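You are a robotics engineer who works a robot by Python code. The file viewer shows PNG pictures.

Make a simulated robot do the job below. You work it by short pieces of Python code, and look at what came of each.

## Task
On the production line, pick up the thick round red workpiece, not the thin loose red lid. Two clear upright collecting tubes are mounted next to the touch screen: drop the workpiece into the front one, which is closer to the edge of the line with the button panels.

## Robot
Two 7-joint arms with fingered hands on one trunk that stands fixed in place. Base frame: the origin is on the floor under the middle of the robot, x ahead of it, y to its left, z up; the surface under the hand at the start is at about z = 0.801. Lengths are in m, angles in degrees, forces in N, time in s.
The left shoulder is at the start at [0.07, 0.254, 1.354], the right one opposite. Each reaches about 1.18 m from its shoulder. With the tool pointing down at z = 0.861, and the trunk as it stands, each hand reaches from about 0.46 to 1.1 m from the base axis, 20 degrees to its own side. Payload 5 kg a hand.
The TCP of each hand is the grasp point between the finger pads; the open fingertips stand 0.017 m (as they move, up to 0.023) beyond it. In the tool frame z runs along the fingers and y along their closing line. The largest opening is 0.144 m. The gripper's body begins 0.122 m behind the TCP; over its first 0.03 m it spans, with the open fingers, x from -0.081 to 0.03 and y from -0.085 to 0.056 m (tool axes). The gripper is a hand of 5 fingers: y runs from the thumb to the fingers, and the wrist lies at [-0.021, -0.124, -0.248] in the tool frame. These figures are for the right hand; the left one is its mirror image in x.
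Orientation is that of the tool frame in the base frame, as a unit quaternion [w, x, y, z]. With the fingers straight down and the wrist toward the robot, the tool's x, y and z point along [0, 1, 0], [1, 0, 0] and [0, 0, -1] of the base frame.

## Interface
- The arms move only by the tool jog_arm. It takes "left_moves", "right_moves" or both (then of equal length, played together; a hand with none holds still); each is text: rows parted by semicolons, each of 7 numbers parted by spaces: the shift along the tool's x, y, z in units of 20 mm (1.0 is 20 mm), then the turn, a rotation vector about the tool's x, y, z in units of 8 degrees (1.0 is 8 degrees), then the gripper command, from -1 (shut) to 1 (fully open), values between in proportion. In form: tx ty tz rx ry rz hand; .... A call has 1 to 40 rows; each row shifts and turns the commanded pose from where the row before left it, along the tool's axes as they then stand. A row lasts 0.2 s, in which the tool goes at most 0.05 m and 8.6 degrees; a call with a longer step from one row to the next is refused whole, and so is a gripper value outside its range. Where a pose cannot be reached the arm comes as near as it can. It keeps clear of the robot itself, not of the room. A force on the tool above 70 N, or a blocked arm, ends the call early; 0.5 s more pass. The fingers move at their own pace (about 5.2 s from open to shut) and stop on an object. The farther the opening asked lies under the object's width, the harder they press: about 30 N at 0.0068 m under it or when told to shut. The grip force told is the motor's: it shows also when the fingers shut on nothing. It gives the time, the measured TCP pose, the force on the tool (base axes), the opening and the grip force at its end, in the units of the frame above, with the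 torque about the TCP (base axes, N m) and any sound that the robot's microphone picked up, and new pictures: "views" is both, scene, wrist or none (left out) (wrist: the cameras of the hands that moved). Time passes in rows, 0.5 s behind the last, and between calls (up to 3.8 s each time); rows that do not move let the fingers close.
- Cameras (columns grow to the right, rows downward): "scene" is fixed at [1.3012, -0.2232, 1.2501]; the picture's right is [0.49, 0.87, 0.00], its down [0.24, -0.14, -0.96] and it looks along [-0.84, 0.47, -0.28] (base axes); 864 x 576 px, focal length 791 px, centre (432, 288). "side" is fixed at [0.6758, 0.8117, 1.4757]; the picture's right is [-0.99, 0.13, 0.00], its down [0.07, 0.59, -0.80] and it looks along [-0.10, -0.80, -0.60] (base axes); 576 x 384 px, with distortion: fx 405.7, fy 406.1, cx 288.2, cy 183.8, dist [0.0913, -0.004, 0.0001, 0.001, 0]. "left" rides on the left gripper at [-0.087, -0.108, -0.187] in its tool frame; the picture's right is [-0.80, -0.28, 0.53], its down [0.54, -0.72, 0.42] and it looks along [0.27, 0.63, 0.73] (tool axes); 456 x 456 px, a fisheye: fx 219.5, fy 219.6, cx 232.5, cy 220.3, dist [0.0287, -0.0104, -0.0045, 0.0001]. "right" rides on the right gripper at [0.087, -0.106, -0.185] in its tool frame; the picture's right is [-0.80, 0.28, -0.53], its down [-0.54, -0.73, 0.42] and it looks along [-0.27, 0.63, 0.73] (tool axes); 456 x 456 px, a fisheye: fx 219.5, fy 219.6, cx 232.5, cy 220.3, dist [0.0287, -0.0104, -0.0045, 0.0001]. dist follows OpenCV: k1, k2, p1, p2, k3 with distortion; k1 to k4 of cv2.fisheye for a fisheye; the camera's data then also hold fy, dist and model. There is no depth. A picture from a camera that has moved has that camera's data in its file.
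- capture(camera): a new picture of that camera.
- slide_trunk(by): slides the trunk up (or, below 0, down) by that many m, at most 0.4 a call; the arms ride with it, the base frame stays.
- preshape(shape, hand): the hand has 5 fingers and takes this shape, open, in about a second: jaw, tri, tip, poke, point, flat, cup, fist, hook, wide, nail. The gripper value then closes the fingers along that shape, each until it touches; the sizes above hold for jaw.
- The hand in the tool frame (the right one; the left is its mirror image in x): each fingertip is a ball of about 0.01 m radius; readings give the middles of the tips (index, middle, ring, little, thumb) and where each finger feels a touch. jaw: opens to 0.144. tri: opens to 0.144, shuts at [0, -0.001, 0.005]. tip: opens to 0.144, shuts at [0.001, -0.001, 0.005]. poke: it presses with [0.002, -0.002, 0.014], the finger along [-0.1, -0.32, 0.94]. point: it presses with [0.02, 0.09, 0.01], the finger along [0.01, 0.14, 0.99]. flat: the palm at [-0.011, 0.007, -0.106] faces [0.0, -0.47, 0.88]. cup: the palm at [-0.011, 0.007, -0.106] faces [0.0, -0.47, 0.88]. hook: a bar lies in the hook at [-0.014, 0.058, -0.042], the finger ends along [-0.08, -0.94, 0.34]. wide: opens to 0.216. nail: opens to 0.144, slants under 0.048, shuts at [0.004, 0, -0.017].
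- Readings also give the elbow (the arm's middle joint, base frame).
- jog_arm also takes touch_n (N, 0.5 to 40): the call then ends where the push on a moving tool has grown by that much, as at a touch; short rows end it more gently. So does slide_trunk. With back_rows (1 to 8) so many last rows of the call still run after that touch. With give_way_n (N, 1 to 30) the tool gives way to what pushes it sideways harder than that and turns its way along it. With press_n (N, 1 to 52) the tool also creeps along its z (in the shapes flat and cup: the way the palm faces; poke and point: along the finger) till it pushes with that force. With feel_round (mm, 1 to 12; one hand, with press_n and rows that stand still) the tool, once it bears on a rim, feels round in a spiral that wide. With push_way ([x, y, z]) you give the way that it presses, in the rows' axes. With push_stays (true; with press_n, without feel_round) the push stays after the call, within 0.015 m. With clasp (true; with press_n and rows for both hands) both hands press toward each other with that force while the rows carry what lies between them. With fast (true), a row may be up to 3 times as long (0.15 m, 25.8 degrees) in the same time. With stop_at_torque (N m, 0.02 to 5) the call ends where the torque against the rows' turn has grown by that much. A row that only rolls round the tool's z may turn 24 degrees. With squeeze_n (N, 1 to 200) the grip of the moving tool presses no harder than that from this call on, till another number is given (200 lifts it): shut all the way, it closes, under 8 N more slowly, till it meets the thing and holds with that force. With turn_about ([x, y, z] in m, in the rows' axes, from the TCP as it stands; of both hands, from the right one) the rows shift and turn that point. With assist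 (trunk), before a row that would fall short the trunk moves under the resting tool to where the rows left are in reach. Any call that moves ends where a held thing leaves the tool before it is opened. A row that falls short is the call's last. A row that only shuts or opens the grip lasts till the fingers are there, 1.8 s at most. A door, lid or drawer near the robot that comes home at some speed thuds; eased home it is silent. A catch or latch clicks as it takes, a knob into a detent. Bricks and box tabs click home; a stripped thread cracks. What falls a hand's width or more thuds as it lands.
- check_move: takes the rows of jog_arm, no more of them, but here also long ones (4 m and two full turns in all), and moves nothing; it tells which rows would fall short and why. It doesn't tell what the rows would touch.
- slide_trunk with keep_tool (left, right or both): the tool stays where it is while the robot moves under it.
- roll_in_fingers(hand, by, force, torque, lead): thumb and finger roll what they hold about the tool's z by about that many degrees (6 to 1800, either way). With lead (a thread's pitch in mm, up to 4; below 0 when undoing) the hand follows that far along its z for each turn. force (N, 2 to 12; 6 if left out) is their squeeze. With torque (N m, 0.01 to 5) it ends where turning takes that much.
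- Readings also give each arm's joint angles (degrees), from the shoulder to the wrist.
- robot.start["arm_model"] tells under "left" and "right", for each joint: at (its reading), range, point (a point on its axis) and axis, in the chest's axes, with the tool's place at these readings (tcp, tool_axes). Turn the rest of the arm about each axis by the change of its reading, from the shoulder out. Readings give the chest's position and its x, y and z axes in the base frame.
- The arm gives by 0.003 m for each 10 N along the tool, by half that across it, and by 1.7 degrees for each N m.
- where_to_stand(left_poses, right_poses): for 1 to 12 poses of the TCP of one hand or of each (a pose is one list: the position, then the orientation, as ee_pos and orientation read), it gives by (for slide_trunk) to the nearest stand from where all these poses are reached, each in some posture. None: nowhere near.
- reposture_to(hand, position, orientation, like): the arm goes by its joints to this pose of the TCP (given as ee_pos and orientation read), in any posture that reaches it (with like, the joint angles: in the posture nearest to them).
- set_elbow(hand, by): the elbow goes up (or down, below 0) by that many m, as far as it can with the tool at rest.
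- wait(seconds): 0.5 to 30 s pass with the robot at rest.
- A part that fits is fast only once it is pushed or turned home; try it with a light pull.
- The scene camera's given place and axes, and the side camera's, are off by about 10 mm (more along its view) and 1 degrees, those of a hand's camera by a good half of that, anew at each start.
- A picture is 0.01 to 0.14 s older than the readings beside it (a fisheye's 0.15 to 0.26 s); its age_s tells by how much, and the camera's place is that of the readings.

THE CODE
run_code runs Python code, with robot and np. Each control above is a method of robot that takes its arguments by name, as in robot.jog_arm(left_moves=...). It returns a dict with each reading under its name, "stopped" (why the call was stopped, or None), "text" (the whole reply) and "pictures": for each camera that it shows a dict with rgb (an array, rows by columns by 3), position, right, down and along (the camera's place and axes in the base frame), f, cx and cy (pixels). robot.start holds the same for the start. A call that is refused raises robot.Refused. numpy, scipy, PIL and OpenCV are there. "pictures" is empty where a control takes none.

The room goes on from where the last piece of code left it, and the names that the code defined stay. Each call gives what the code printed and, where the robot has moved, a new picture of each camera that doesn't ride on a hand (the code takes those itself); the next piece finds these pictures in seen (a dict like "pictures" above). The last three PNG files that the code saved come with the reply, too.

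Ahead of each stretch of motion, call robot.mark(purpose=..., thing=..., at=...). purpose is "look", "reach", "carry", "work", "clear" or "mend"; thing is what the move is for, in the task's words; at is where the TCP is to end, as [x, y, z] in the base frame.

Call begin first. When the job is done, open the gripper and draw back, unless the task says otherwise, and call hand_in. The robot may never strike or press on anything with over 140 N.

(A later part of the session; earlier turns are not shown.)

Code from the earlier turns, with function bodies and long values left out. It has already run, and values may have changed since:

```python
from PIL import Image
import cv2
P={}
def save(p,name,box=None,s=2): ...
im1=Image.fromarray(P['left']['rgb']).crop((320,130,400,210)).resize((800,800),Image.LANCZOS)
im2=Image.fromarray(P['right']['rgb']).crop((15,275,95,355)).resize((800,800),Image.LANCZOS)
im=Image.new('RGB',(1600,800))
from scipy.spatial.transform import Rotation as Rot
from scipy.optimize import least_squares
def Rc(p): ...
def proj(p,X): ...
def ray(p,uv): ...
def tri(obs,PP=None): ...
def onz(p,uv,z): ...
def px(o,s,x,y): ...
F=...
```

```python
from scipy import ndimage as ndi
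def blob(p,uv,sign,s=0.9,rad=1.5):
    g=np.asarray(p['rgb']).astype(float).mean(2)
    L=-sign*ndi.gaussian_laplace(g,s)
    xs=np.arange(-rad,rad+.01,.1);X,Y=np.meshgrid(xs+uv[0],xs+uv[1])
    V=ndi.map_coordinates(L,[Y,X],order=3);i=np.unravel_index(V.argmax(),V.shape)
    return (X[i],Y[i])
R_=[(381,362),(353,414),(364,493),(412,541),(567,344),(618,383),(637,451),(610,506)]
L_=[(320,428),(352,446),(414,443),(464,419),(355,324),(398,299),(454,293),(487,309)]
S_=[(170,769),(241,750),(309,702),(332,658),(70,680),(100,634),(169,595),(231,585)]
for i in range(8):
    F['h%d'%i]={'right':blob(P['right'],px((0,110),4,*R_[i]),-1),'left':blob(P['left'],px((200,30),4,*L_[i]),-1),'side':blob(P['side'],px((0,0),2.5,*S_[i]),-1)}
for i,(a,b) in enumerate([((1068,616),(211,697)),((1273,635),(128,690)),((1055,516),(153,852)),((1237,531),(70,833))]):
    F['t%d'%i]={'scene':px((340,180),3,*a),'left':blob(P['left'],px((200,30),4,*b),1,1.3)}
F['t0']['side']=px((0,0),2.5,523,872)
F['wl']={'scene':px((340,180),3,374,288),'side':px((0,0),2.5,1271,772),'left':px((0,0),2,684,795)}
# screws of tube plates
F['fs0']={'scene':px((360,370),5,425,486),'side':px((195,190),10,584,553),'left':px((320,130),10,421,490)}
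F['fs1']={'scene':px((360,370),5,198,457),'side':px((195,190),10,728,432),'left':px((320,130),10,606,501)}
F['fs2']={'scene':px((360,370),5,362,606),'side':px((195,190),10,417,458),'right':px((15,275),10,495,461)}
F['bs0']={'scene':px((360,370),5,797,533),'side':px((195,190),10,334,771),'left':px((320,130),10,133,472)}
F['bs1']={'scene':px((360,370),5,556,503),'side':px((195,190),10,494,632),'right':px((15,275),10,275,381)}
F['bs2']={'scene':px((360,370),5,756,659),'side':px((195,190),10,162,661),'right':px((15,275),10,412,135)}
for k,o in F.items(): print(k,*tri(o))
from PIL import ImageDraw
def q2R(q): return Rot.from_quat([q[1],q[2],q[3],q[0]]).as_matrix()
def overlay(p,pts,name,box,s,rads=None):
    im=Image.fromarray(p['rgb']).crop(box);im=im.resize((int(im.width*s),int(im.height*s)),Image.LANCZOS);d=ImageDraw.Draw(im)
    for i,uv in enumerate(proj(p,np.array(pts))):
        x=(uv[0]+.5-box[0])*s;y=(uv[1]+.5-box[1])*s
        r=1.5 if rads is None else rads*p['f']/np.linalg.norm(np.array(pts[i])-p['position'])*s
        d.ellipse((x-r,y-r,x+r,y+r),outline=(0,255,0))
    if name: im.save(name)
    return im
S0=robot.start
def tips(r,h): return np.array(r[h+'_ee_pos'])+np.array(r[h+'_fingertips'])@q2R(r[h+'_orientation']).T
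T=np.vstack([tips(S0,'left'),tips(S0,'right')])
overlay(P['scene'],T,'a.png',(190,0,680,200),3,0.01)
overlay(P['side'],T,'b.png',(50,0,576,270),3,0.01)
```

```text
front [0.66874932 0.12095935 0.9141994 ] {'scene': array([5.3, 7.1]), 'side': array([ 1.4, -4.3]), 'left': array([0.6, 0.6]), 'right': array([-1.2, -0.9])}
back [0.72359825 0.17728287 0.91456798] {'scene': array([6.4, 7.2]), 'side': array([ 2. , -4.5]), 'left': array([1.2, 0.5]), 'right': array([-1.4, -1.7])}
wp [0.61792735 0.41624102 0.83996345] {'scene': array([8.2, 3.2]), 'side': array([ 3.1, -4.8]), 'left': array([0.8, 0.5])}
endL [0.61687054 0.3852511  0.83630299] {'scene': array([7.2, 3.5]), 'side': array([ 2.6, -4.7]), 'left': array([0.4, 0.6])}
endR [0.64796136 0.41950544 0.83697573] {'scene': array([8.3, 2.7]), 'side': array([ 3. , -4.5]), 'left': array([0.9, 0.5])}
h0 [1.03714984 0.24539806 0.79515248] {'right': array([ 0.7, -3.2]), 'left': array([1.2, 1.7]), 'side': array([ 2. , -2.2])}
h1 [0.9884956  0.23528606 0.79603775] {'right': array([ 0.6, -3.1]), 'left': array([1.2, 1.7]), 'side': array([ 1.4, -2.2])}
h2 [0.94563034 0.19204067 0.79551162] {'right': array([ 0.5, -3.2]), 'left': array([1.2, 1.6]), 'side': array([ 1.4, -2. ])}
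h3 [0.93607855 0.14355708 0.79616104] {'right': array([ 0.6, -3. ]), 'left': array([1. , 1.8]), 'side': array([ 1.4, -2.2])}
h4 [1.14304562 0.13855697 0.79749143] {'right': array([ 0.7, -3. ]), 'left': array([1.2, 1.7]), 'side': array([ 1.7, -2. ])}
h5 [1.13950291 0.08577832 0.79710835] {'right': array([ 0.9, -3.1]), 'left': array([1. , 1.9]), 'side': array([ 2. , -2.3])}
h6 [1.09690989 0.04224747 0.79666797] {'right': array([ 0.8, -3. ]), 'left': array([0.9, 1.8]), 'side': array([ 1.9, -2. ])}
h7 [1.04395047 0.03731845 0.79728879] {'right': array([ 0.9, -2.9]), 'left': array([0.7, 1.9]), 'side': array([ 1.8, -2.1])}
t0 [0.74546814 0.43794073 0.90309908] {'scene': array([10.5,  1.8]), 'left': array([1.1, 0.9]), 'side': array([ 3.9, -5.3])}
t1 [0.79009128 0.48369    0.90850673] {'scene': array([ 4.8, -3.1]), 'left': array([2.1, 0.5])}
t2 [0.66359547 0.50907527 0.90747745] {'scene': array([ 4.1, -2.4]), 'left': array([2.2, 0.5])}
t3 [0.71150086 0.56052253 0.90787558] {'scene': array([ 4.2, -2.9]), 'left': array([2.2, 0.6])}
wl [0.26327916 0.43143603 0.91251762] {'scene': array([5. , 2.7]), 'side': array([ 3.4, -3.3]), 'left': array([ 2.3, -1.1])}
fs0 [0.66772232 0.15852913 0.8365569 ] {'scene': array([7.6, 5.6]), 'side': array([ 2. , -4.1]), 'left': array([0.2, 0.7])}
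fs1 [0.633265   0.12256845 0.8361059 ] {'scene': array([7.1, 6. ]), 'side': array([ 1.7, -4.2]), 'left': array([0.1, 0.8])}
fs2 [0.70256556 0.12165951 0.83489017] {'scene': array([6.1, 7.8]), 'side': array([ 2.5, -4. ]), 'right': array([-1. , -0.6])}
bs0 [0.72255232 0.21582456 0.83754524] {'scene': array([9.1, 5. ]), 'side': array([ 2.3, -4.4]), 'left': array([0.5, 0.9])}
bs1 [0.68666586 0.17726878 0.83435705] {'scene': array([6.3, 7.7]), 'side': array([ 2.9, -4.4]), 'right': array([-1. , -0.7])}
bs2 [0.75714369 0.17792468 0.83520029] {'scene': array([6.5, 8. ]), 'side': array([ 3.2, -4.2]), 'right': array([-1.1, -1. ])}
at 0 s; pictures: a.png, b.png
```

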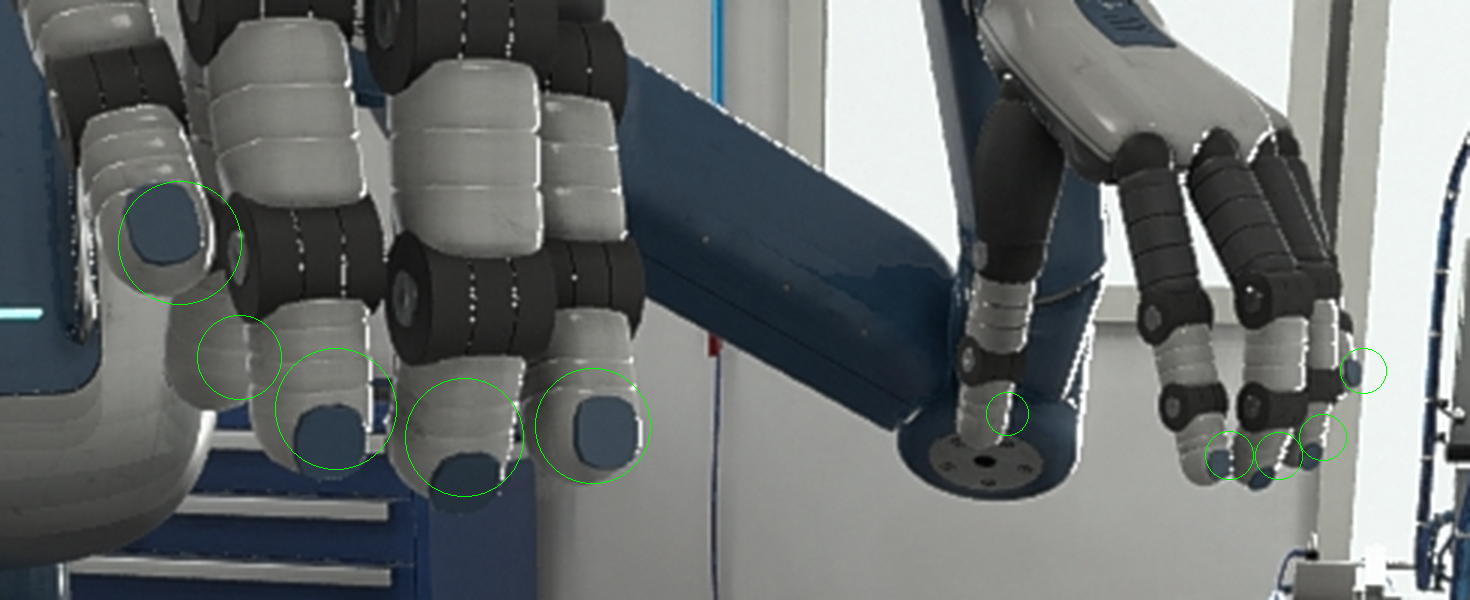

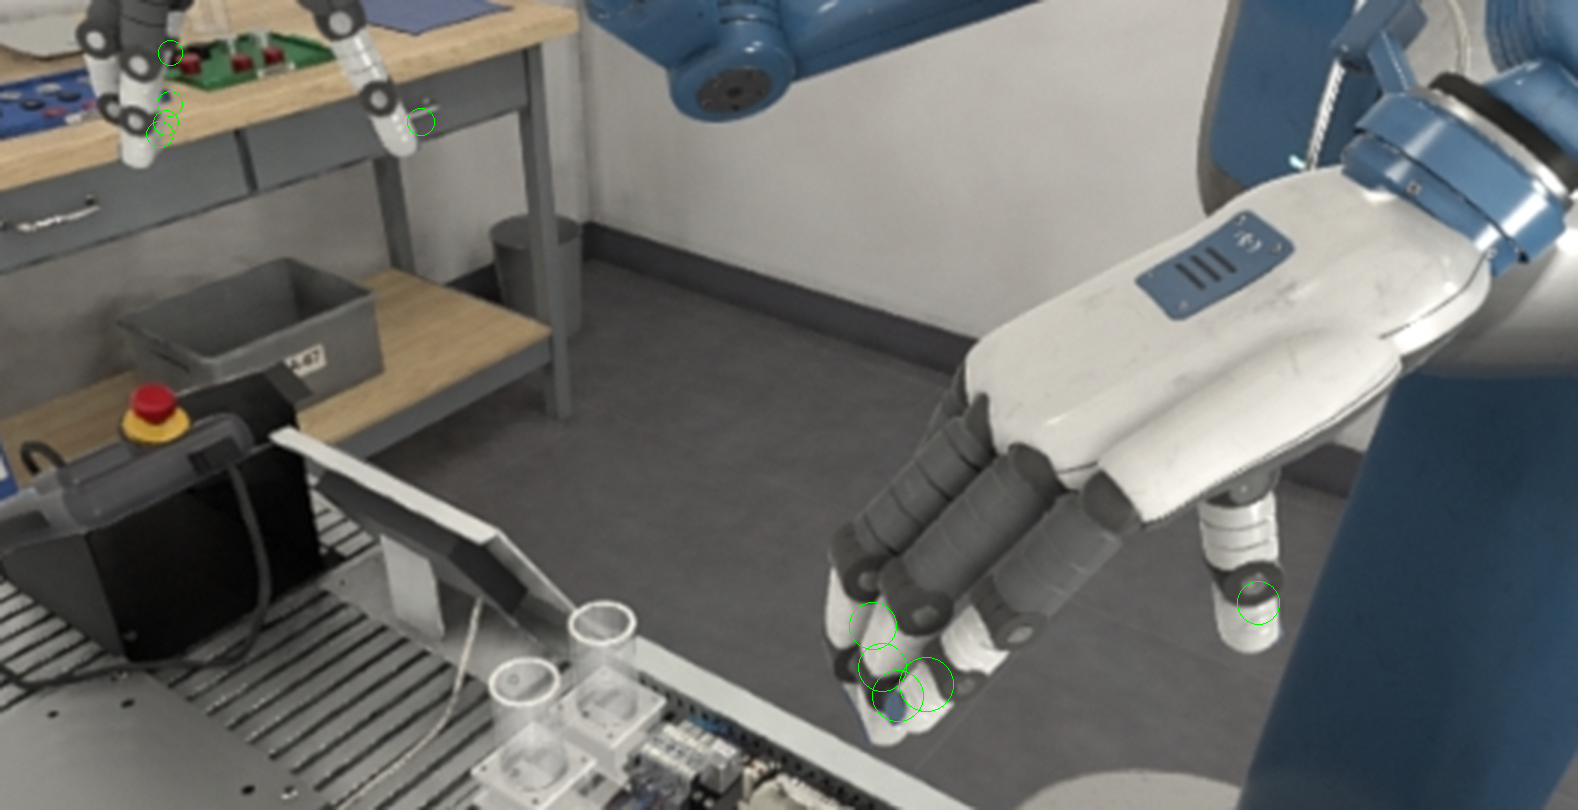

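```python
# views: name -> (cam, picture); correction lives in the camera's own frame
V={c:(c,P[c]) for c in P}
K=[('scene',T[5],px((190,0),3,583,432),2),('scene',T[6],px((190,0),3,453,445),2.5),('scene',T[9],px((190,0),3,210,368),2),
   ('scene',T[0],px((190,0),3,1205,460),1.2),('scene',T[4],px((190,0),3,980,424),1.2),
   ('side',T[9],px((50,0),3,401,141),1),('side',T[5],px((50,0),3,138,152),1),('side',T[4],px((50,0),3,1248,626),1.5)]
cams=['scene','side','left','right']
def corr(p,x):
    R=Rc(p);R2=Rot.from_rotvec(x[:3]).as_matrix()@R
    q=dict(p);q['right'],q['down'],q['along']=R2;q['position']=p['position']+x[3:6]@R;return q
def BA(verbose=True):
    names=list(F);PP={v:V[v][1] for v in V}
    X0=np.array([tri(F[k],PP)[0] for k in names])
    def res(z):
        C={c:z[6*i:6*i+6] for i,c in enumerate(cams)};X=z[24:].reshape(-1,3)
        Q={v:corr(V[v][1],C[V[v][0]]) for v in V};r=[]
        for k,x in zip(names,X):
            for v,uv in F[k].items(): r+=list((proj(Q[v],x)[0]-uv)/(0.8 if k in('endL','endR','wl') else 0.35))
        for v,x,uv,s in K: r+=list((proj(Q[v],x)[0]-uv)/s)
        for c in cams:
            m=1 if c in('scene','side') else .55
            r+=list(C[c][:3]/np.radians(.7*m))+list(C[c][3:]/(np.array([.007,.007,.012])*m))
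        h=np.array([X[names.index('h%d'%i)][2] for i in range(8)]);r+=list((h-h.mean())/.001)
        r.append((X[names.index('front')][2]-X[names.index('back')][2])/.0005)
        return np.array(r)
    s=least_squares(res,np.r_[np.zeros(24),X0.ravel()],loss='soft_l1',f_scale=2,x_scale=.01)
    z=s.x;C={c:z[6*i:6*i+6] for i,c in enumerate(cams)};X=dict(zip(names,z[24:].reshape(-1,3)))
    Q={v:corr(V[v][1],C[V[v][0]]) for v in V}
    sd=np.sqrt(np.diag(np.linalg.inv(s.jac.T@s.jac)))[24:].reshape(-1,3)
    if verbose:
        for c in cams: print(c,np.degrees(C[c][:3]).round(2),(C[c][3:]*1000).round(1))
        for k,d in zip(names,sd): print(k,X[k].round(4),(d*1000).round(1),{v:np.round(proj(Q[v],X[k])[0]-uv,1).tolist() for v,uv in F[k].items()})
        print([np.round(proj(Q[v],x)[0]-uv,1).tolist() for v,x,uv,s in K])
    return C,X,Q
C,X,Q=BA()
```

```text
scene [-0.25 -0.76 -0.2 ] [-3.5 -0.3  5.1]
side [-0.55 -0.65 -0.22] [ 0.2 -4.4  5.8]
left [-0.09 -0.37 -0.43] [ 0.3 -0.3  4.8]
right [ 0.08 -0.21 -0.25] [ -0.   -3.6 -16.2]
front [0.6614 0.1261 0.9228] [1.4 1.3 1.3] {'scene': [-0.3, -0.0], 'side': [-0.2, 0.1], 'left': [-0.1, -0.1], 'right': [-0.4, -0.1]}
back [0.7165 0.1811 0.9228] [1.4 1.3 1.3] {'scene': [-0.2, 0.1], 'side': [-0.1, 0.1], 'left': [-0.1, -0.2], 'right': [-0.3, -0.1]}
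wp [0.616  0.4147 0.8483] [1.5 1.6 1.8] {'scene': [-0.1, 0.0], 'side': [-0.0, 0.0], 'left': [-0.3, -0.0]}
endL [0.6146 0.3847 0.845 ] [1.7 1.8 2. ] {'scene': [-0.6, -0.0], 'side': [-0.4, 0.2], 'left': [-0.7, 0.1]}
endR [0.6458 0.4173 0.8448] [1.7 1.8 2. ] {'scene': [-0.4, -0.2], 'side': [-0.3, 0.4], 'left': [-0.1, -0.2]}
h0 [1.0211 0.244  0.8123] [2.3 1.8 2.3] {'right': [0.1, -0.2], 'left': [-0.2, 0.1], 'side': [0.1, -0.1]}
h1 [0.9732 0.2344 0.8128] [2.1 1.8 2.3] {'right': [-0.0, 0.0], 'left': [-0.0, 0.1], 'side': [-0.1, -0.1]}
h2 [0.931  0.1924 0.8126] [2.  1.8 2.2] {'right': [-0.1, -0.2], 'left': [0.1, -0.1], 'side': [0.1, -0.0]}
h3 [0.9215 0.145  0.8127] [2.  1.8 2.2] {'right': [-0.0, -0.1], 'left': [0.1, 0.0], 'side': [0.0, -0.0]}
h4 [1.1244 0.1375 0.8133] [2.7 2.1 2.4] {'right': [-0.1, 0.2], 'left': [0.2, -0.1], 'side': [-0.1, 0.1]}
h5 [1.1209 0.0861 0.8129] [2.7 2.2 2.4] {'right': [0.0, 0.0], 'left': [-0.0, 0.1], 'side': [-0.0, -0.0]}
h6 [1.0789 0.0437 0.8128] [2.6 2.3 2.4] {'right': [-0.0, 0.0], 'left': [0.0, -0.2], 'side': [0.0, 0.1]}
h7 [1.0272 0.0393 0.813 ] [2.4 2.2 2.3] {'right': [0.1, -0.0], 'left': [-0.0, -0.0], 'side': [0.1, 0.1]}
t0 [0.7426 0.4342 0.9085] [1.5 1.6 1.7] {'scene': [0.1, -0.0], 'left': [0.2, 0.0], 'side': [0.0, -0.0]}
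t1 [0.7927 0.4832 0.909 ] [1.7 1.8 1.9] {'scene': [0.0, -0.0], 'left': [0.2, 0.0]}
t2 [0.6672 0.51   0.909 ] [1.6 1.8 1.8] {'scene': [-0.1, 0.0], 'left': [-0.1, -0.0]}
t3 [0.7156 0.5606 0.9087] [1.6 1.9 2. ] {'scene': [0.0, -0.0], 'left': [0.0, 0.0]}
wl [0.2689 0.4339 0.9241] [2.3 1.8 2.1] {'scene': [0.1, -0.2], 'side': [-0.0, 0.3], 'left': [0.4, -0.1]}
fs0 [0.6613 0.1607 0.8451] [1.5 1.5 1.7] {'scene': [-0.0, -0.0], 'side': [-0.0, 0.1], 'left': [-0.0, -0.0]}
fs1 [0.6267 0.1257 0.8452] [1.5 1.5 1.7] {'scene': [0.1, 0.0], 'side': [-0.1, -0.2], 'left': [0.1, 0.2]}
fs2 [0.6963 0.1253 0.8451] [1.5 1.5 1.7] {'scene': [0.1, -0.0], 'side': [0.0, -0.0], 'right': [0.1, 0.2]}
bs0 [0.7163 0.216  0.8452] [1.5 1.5 1.7] {'scene': [0.1, -0.0], 'side': [-0.1, -0.1], 'left': [0.2, 0.1]}
bs1 [0.6811 0.1807 0.845 ] [1.5 1.5 1.7] {'scene': [0.2, 0.0], 'side': [0.4, -0.2], 'right': [0.3, 0.1]}
bs2 [0.7514 0.1805 0.8453] [1.6 1.5 1.7] {'scene': [0.1, -0.1], 'side': [0.1, 0.1], 'right': [0.2, 0.1]}
[[-1.1, 0.5], [-1.0, -0.2], [2.2, -1.0], [0.5, 1.5], [1.0, -0.4], [0.6, -0.6], [0.2, -0.3], [-0.2, -0.8]]
at 0 s; pictures: none, as the robot has not moved
```

```python
a=np.radians(44.7);U=np.array([np.cos(a),np.sin(a),0]);W=np.array([-np.sin(a),np.cos(a),0]);Z=np.array([0,0,1.])
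B=np.array([U,W,Z])
def loc(x): return ((x-X['wp'])@B.T*1000).round(1)
def onplane(p,uv,pt,n):
    d=ray(p,uv);return p['position']+d*((pt-p['position'])@n)/(d@n)
print(loc(X['endL']),loc(X['endR']),loc(X['t0']),loc(X['t2']))
# near wall in side view (the +U wall)
for xy in [(240,435),(330,495),(410,548),(470,572),(560,595),(650,602),(1000,645),(225,520),(400,645)]:
    print('+U',xy,loc(onplane(Q['side'],px((250,314),10,*xy),X['wp']+U*.022,U)))
for xy in [(505,310),(560,350),(620,372),(800,385),(950,392)]:
    print('-U',xy,loc(onplane(Q['side'],px((250,314),10,*xy),X['wp']-U*.0215,U)))
for xy in [(545,345),(515,420),(490,495)]:
    print('left -U',xy,loc(onplane(Q['left'],px((255,215),12,*xy),X['wp']-U*.0215,U)))
def circ(c,r,n=48):
    t=np.linspace(0,2*np.pi,n,endpoint=False);return c+np.stack([np.cos(t),np.sin(t),0*t],1)*r
pts=np.vstack([circ(X['wp'],.017),circ(X['wp']-Z*.03,.017)])
i1=overlay(Q['side'],pts,None,(265,324,325,384),13);i2=overlay(Q['scene'],pts,None,(570,380,630,440),13)
im=Image.new('RGB',(1560,780));im.paste(i1,(0,0));im.paste(i2,(780,0));im.save('a.png')
pts=np.vstack([circ(X[k],r) for k in('front','back') for r in (.02,.0235)])
overlay(Q['scene'],pts,'b.png',(380,380,530,440),10)
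print('tray edge',[loc(onz(Q['left'],px((200,30),4,*xy),.909)) for xy in [(253,635),(150,930)]])
```

```text
[-22.1 -20.4  -3.3] [ 23.1 -19.1  -3.5] [103.7 -75.2  60.2] [103.4  31.7  60.6]
+U (240, 435) [ 22.  -17.4 -12.6]
+U (330, 495) [ 22.    1.7 -10.3]
+U (410, 548) [22.  18.2 -8.3]
+U (470, 572) [22.  30.2 -2.3]
+U (560, 595) [22.  47.4  9.8]
+U (650, 602) [22.  63.6 25.6]
+U (1000, 645) [ 22.  119.3  76.3]
+U (225, 520) [ 22.  -21.4 -41.7]
+U (400, 645) [ 22.   16.3 -38.7]
-U (505, 310) [-21.5   5.7  -9.2]
-U (560, 350) [-21.5  17.2  -9.6]
-U (620, 372) [-21.5  29.3  -4. ]
-U (800, 385) [-21.5  62.8  25.5]
-U (950, 392) [-21.5  88.2  49. ]
left -U (545, 345) [-21.5 -18.5 -13.9]
left -U (515, 420) [-21.5  -0.6 -10.1]
left -U (490, 495) [-21.5  15.9  -9.3]
tray edge [array([  90.5, -124.3,   60.7]), array([85.4, 78.2, 60.7])]
at 0 s; pictures: a.png, b.png
```

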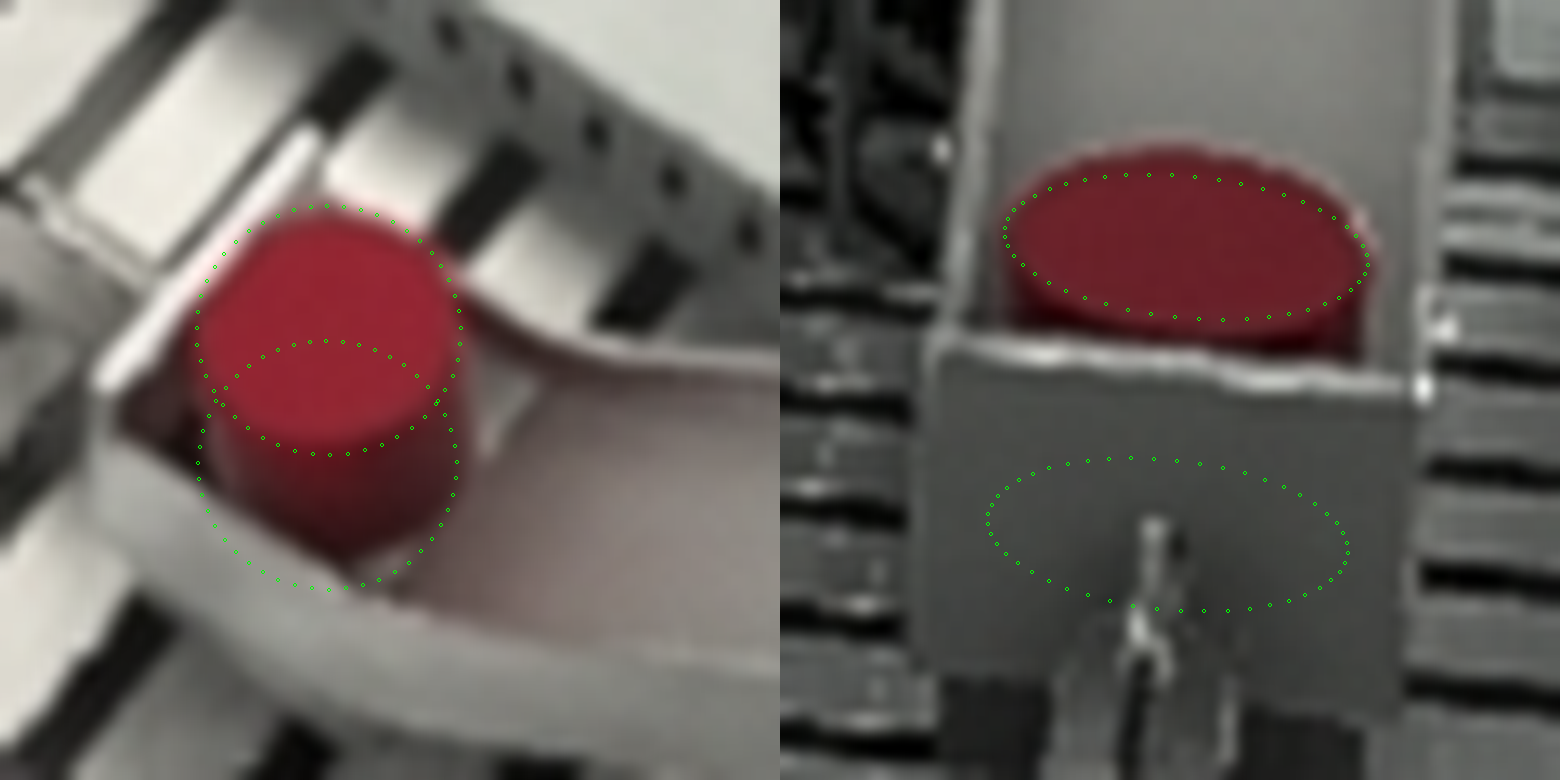

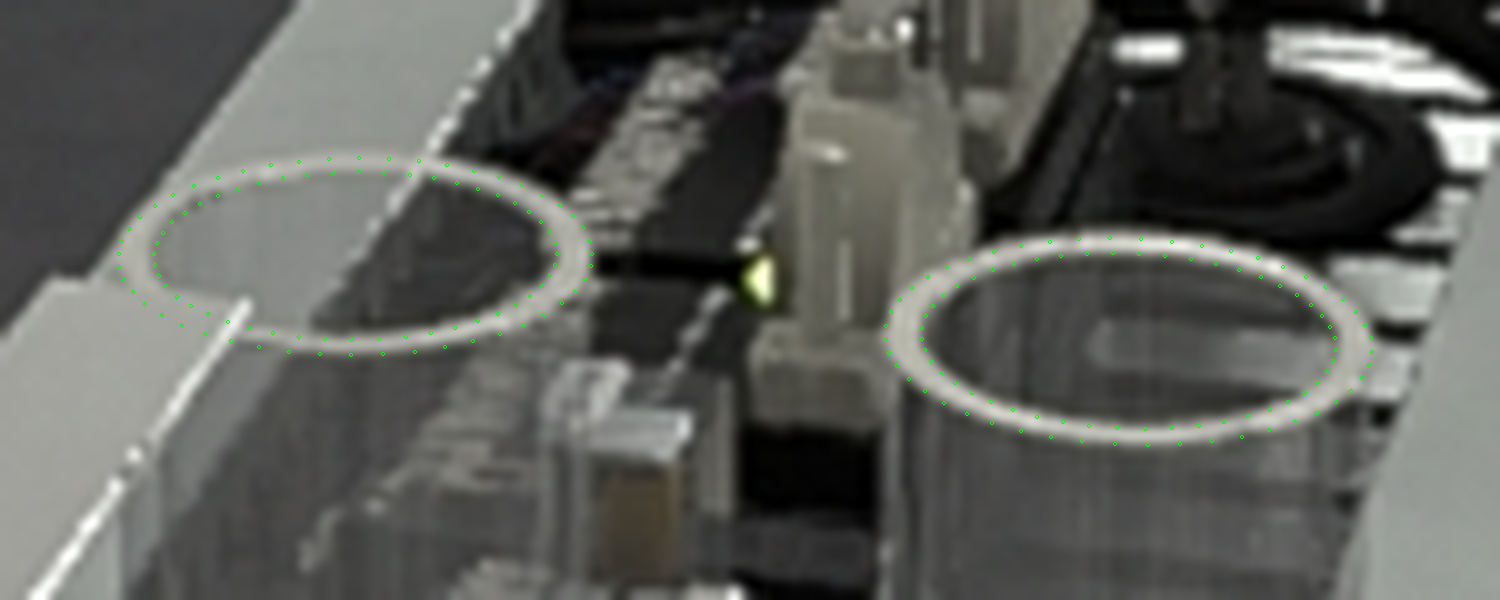

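```python
from scipy.spatial.transform import Slerp
def toolR(yaw,tilt=0):
    a=np.radians(yaw);y=np.array([np.cos(a),np.sin(a),0]);w=np.array([-np.sin(a),np.cos(a),0])
    t=np.radians(tilt);z=-(Z*np.cos(t)-w*np.sin(t));return np.stack([np.cross(y,z),y,z],1)
def gval(op): return float(np.clip(2*op/.144-1,-1,1))
def rows_from(p0,R0,poses):
    out=[]
    for p,R,g in poses:
        t=R0.T@(p-p0)/.02;r=np.degrees(Rot.from_matrix(R0.T@R).as_rotvec())/8
        out.append(' '.join('%.4f'%v for v in [*t,*r,g]));p0,R0=p,R
    return '; '.join(out)
def bez(cp,s):
    cp=[np.array(c) for c in cp]
    while len(cp)>1: cp=[a*(1-s)+b*s for a,b in zip(cp,cp[1:])]
    return cp[0]
def path(cp,R0,R1,n,g,r0=0,r1=1):
    sl=Slerp([0,1],Rot.from_matrix([R0,R1]));o=[]
    for i in range(1,n+1):
        t=i/n;s=t*t*(3-2*t)
        o.append((bez(cp,s),sl(np.clip((s-r0)/(r1-r0),0,1)).as_matrix(),g))
    return o
def pose(r): return np.array(r['left_ee_pos']),q2R(r['left_orientation'])
def show(r): print('stopped:',r['stopped']);print('\n'.join(l for l in r['text'].split('\n') if not l.startswith(('right_','chest'))))
Rg=toolR(44.7,7);N=-Rg[:,2]
p0,R0=pose(S0)
pre=X['wp']+N*.035
ps=path([p0,pre+N*.16,pre],R0,Rg,18,gval(.05),0,.85)
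print(robot.check_move(left_moves=rows_from(p0,R0,ps))['text'])
for yaw in (44.7,30,15):
    more=[(X['wp'],Rg,0),(X['wp']+N*.12,Rg,0),(X['front']+Z*.06,toolR(yaw),0),(X['front']+Z*.015,toolR(yaw),0)]
    print(yaw,robot.check_move(left_moves=rows_from(p0,R0,ps+more))['text'])
pts=np.vstack([X['wp']-N*h+circ(np.zeros(3),.0175)@Rg.T for h in(0,.028)])
i1=overlay(Q['side'],pts,None,(265,324,325,384),10);i2=overlay(Q['scene'],pts,None,(570,380,630,440),10);i3=overlay(Q['left'],pts,None,(270,230,310,270),15)
im=Image.new('RGB',(1800,600));im.paste(i1,(0,0));im.paste(i2,(600,0));im.paste(i3,(1200,0));im.save('a.png')
print(tri({'scene':px((360,370),5,224,203),'side':px((0,0),2.5,522,455),'left':px((200,30),4,648,326),'right':px((0,110),4,365,822)},Q))
```

```text
every row is in reach
left fingertips at the last pose, as now bent (base frame): [[0.681, 0.461, 0.88], [0.664, 0.48, 0.882], [0.649, 0.496, 0.89], [0.634, 0.507, 0.919], [0.559, 0.352, 0.882]]
44.7 every row is in reach
left fingertips at the last pose, as now bent (base frame): [[0.724, 0.175, 0.935], [0.707, 0.194, 0.934], [0.692, 0.211, 0.94], [0.674, 0.224, 0.966], [0.601, 0.066, 0.937]]
30 every row is in reach
left fingertips at the last pose, as now bent (base frame): [[0.735, 0.157, 0.935], [0.723, 0.179, 0.934], [0.713, 0.2, 0.94], [0.699, 0.217, 0.966], [0.589, 0.083, 0.937]]
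15 every row is in reach
left fingertips at the last pose, as now bent (base frame): [[0.741, 0.137, 0.935], [0.735, 0.161, 0.934], [0.73, 0.184, 0.94], [0.722, 0.204, 0.966], [0.58, 0.103, 0.937]]
(array([0.74440865, 0.06997059, 0.96146386]), {'scene': array([0.2, 1.6]), 'side': array([ 0.9, -1.1]), 'left': array([-0.2,  0.2]), 'right': array([-0.1, -0.8])})
at 0 s; pictures: scene, side, a.png
```

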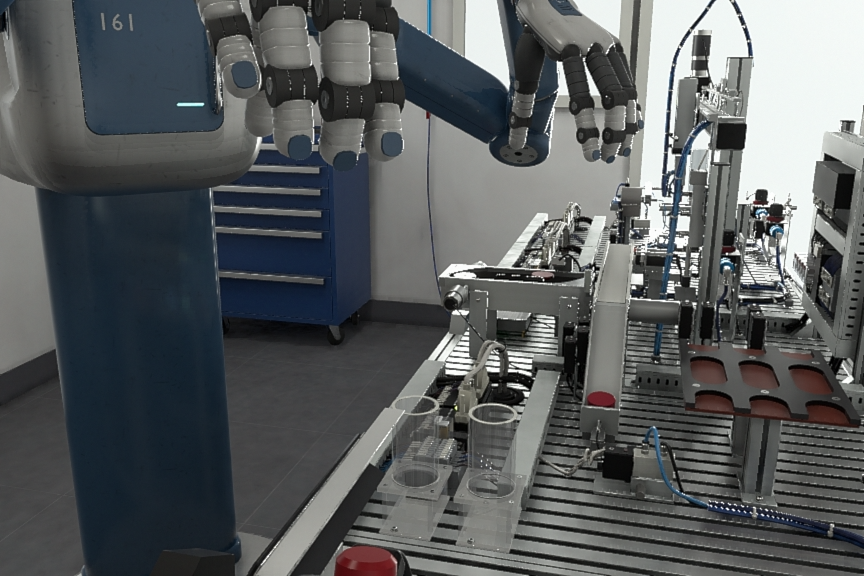

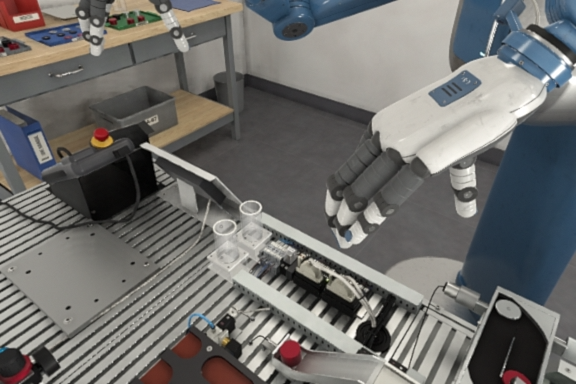

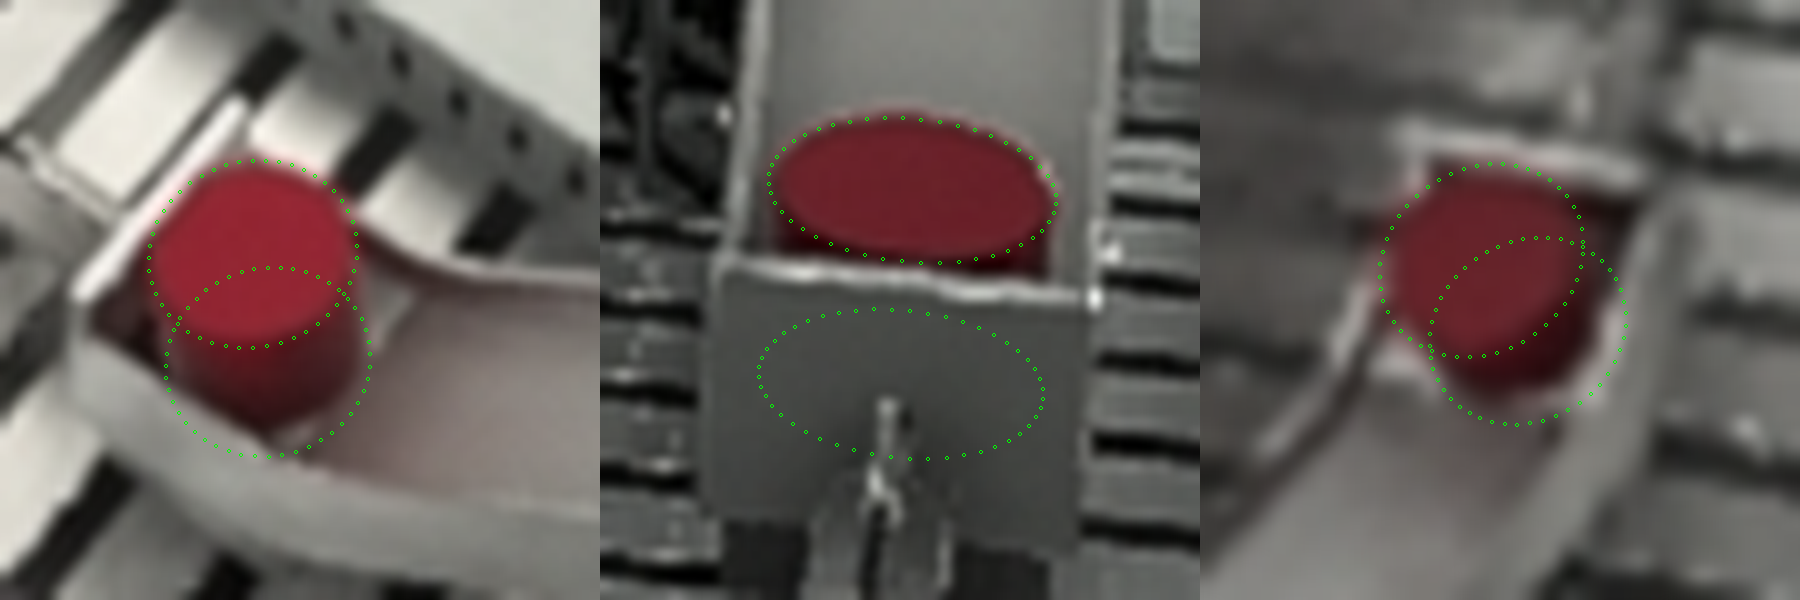

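```python
robot.mark(purpose='reach',thing='thick round red workpiece',at=(X['wp']+N*.004).round(4).tolist())
r=robot.preshape(shape='tip',hand='left');show(r)
```

```text
stopped: None
clock: 0.9
left_ee_pos: [0.4793, 0.4359, 1.149]
left_orientation: [0.0, 0.707, 0.707, -0.002]
left_force: [-0.6, -0.7, -0.4]
left_moment: [0.03, 0.0, 0.03]
left_opening: 0.14
left_grip_force: 0.1
left_shape: tip
left_fingertips: [[0.0001, 0.0759, 0.0062], [0.0123, -0.0054, -0.0593], [0.0366, -0.0109, -0.0753], [0.0523, -0.0126, -0.0808], [-0.0004, -0.0823, 0.0027]]
left_joint angles: [-5.1, 60.5, 30.5, 144.1, 64.9, -98.5, 34.4]
left_elbow: [0.0806, 0.6708, 1.1356]
trunk travel left (down, up): [-0.452, 0.488]
at 1 s; pictures: scene, side
```

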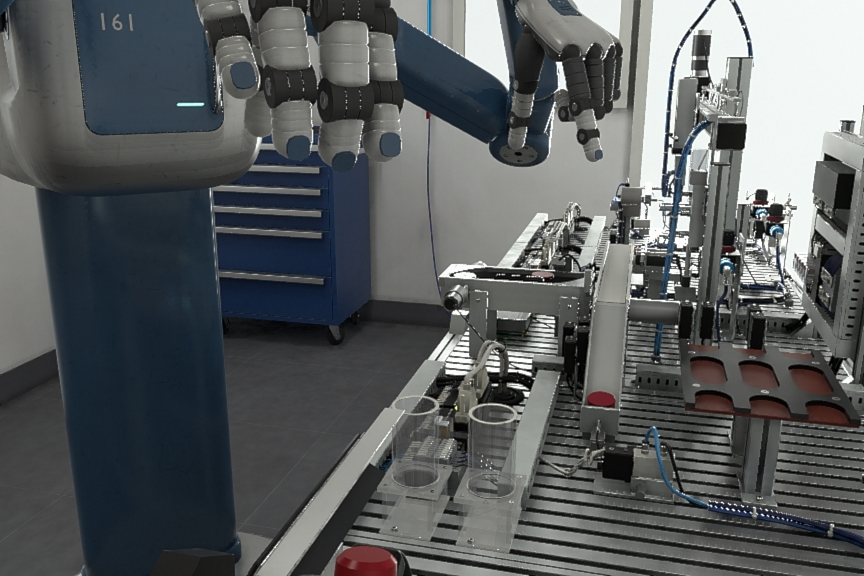

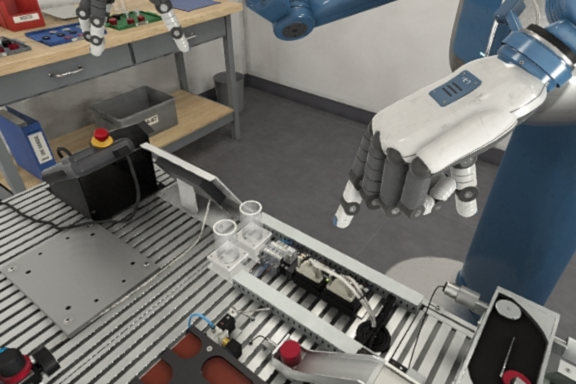

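```python
p0,R0=pose(r)
pre=X['wp']+N*.03
ps=path([p0,pre+N*.16,pre],R0,Rg,18,gval(.043),0,.85)
r=robot.jog_arm(left_moves=rows_from(p0,R0,ps));show(r)
def snap(tag):
    o={}
    for c in('scene','side','left'):
        p=robot.capture(camera=c)['pictures'][c];V[c+tag]=(c,p);o[c]=corr(p,C[c])
    return o
A=snap('1');r1=r
print(loc(pose(r)[0]),[loc(t) for t in tips(r,'left')], np.degrees(Rot.from_matrix(Rg.T@pose(r)[1]).as_rotvec()))
def crops(A,center,pts,name,rads=None,half=(50,36,45)):
    im=Image.new('RGB',(1800,600))
    for i,(c,h) in enumerate(zip(('scene','side','left'),half)):
        u,v=proj(A[c],center)[0].round().astype(int);box=(u-h,v-h,u+h,v+h);print(c,box,300/h)
        im.paste(overlay(A[c],pts,None,box,300/h,rads),(600*i,0))
    im.save(name)
crops(A,X['wp']+Z*.015,tips(r,'left')[[0,4]],'a.png',.0095)
save(A['left'],'b.png')
```

```text
stopped: None
clock: 5.5
left_ee_pos: [0.6189, 0.412, 0.8826]
left_orientation: [-0.057, 0.383, 0.921, 0.026]
left_force: [0.1, 0.4, 0.5]
left_moment: [0.02, -0.03, 0.0]
left_opening: 0.0407
left_grip_force: 0.1
left_shape: tip
left_fingertips: [[-0.0002, 0.031, 0.0064], [0.0118, -0.0046, -0.0665], [0.0351, -0.0102, -0.0792], [0.0511, -0.012, -0.0885], [-0.0001, -0.0331, 0.0048]]
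left_joint angles: [17.1, 46.3, -29.2, 119.9, 11.1, -105.5, 74.0]
left_elbow: [0.1982, 0.5812, 1.0422]
left joints allow a turn about the tool's z of: [260.0, -10.0]
trunk travel left (down, up): [-0.452, 0.488]
[ 0.2 -4.  34.3] [array([31.2, -3.3, 28. ]), array([ -4.7,  -0.6, 101.7]), array([-10.4,  20.9, 117.2]), array([-12.3,  35.6, 128.4]), array([-32.9,  -3.6,  29.3])] [-0.2254033   0.18415539 -0.1535768 ]
scene (np.int64(551), np.int64(337), np.int64(651), np.int64(437)) 6.0
side (np.int64(254), np.int64(307), np.int64(326), np.int64(379)) 8.333333333333334
left (np.int64(195), np.int64(227), np.int64(285), np.int64(317)) 6.666666666666667
at 6 s; pictures: scene, side, a.png, b.png
```

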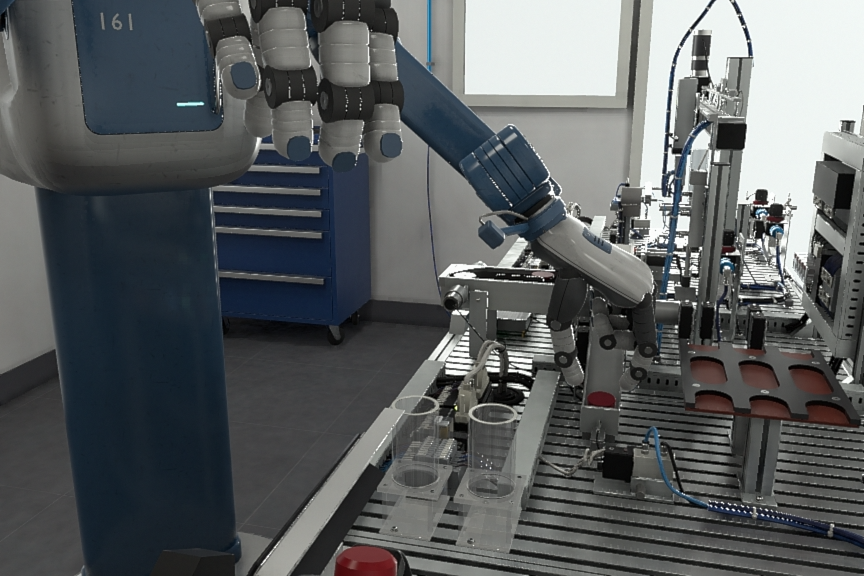

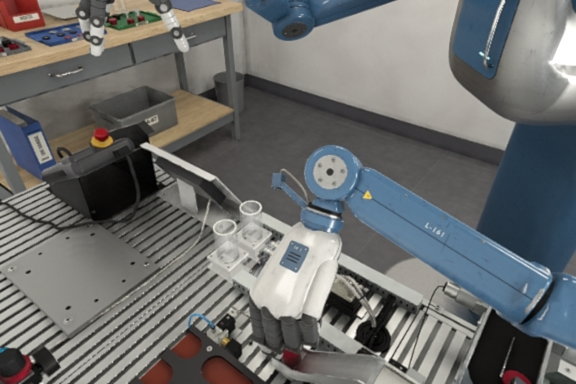

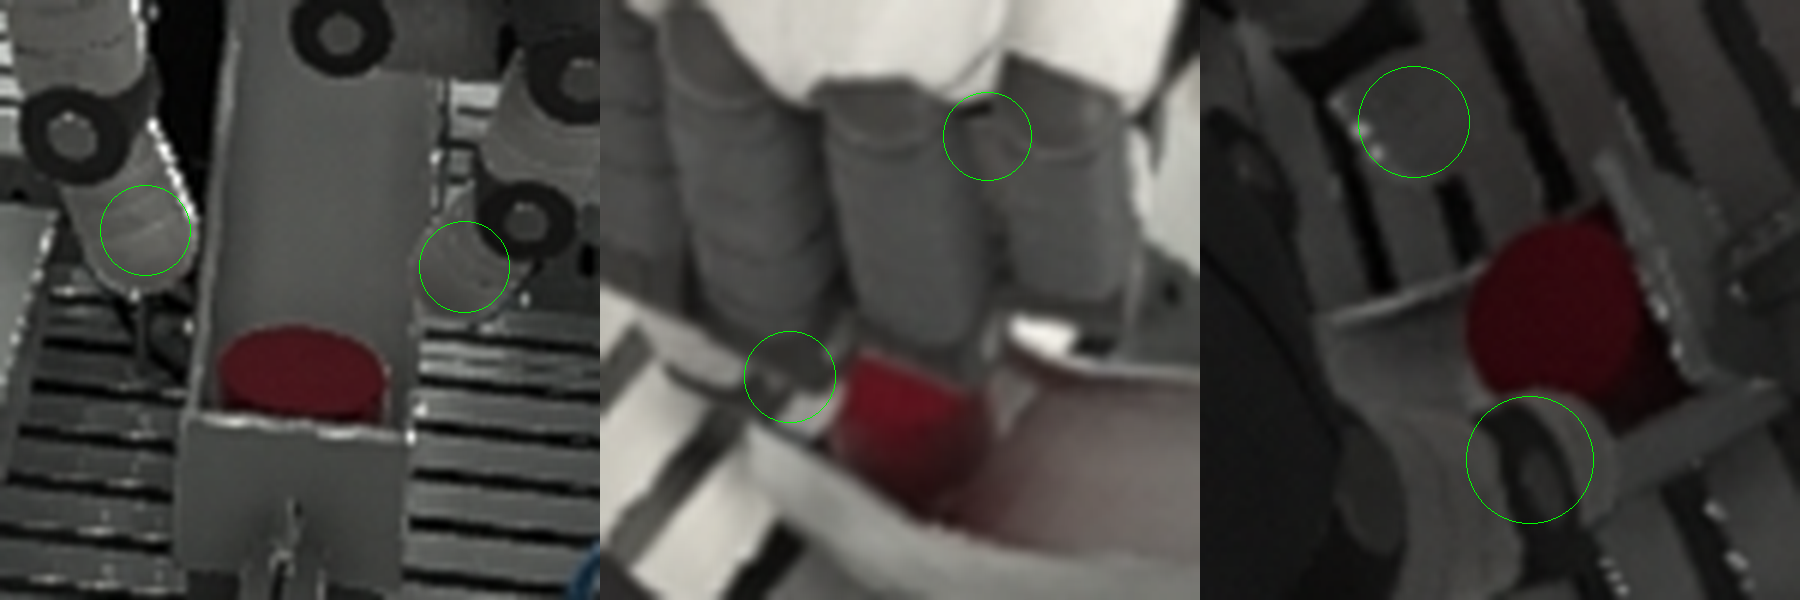

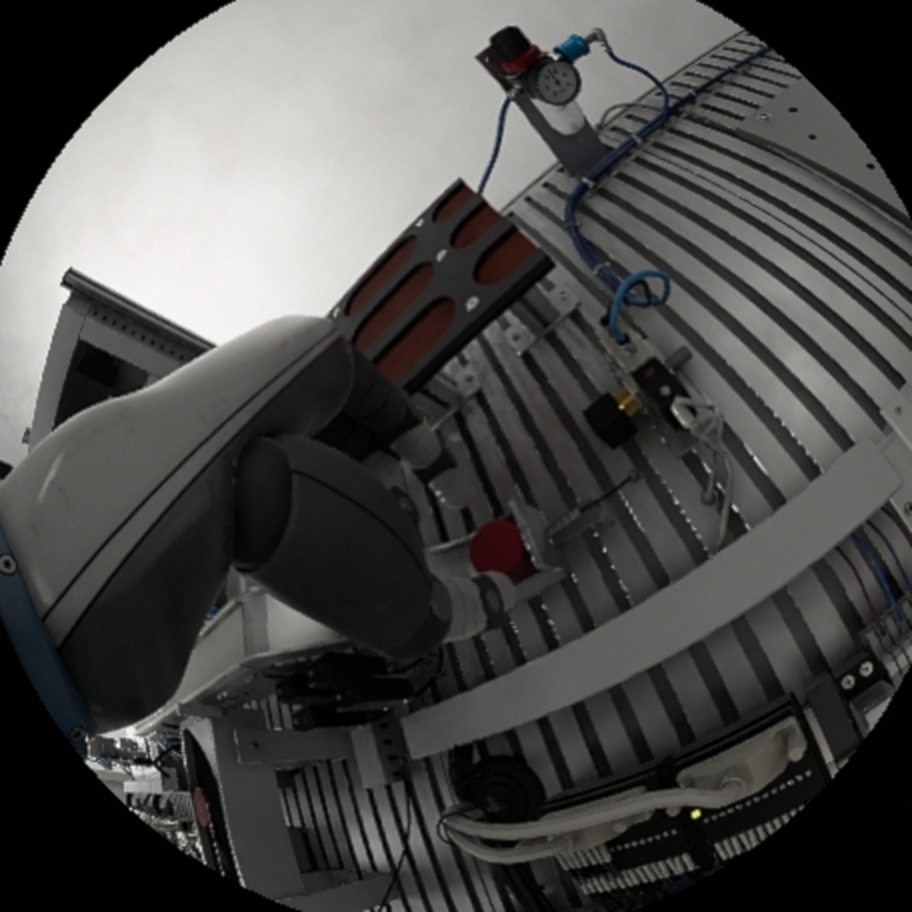

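```python
pS,RS=pose(S0)
camT=RS.T@(P['left']['position']-pS);camR=Rc(P['left'])@RS
def tcp_from(p):
    R=Rc(p).T@camR;R=Rot.from_matrix(R).as_matrix();return p['position']-R@camT,R
pp,RR=tcp_from(V['left1'][1]);print(loc(pp),np.degrees(Rot.from_matrix(Rg.T@RR).as_rotvec()))
def bright(p,g=2.2):
    q=dict(p);q['rgb']=np.clip(p['rgb'].astype(float)*g,0,255).astype(np.uint8);return q
pts=np.vstack([X['wp']+circ(np.zeros(3),.0175)@Rg.T,[X['endL'],X['endR']],tips(r,'left')[[0,4]]])
overlay(bright(A['left']),pts,'a.png',(200,220,300,320),10)
overlay(bright(A['left'],1.5),[X[k] for k in X],'b.png',(190,30,456,270),4.5)
overlay(bright(A['scene'],1.6),tips(r,'left')[[0,4]],'c.png',(540,320,680,440),8,.0095)
```

```text
[-1.1 -3.  32.5] [-0.37947505 -0.0747807   0.0043305 ]
at 6 s; pictures: a.png, b.png, c.png
```

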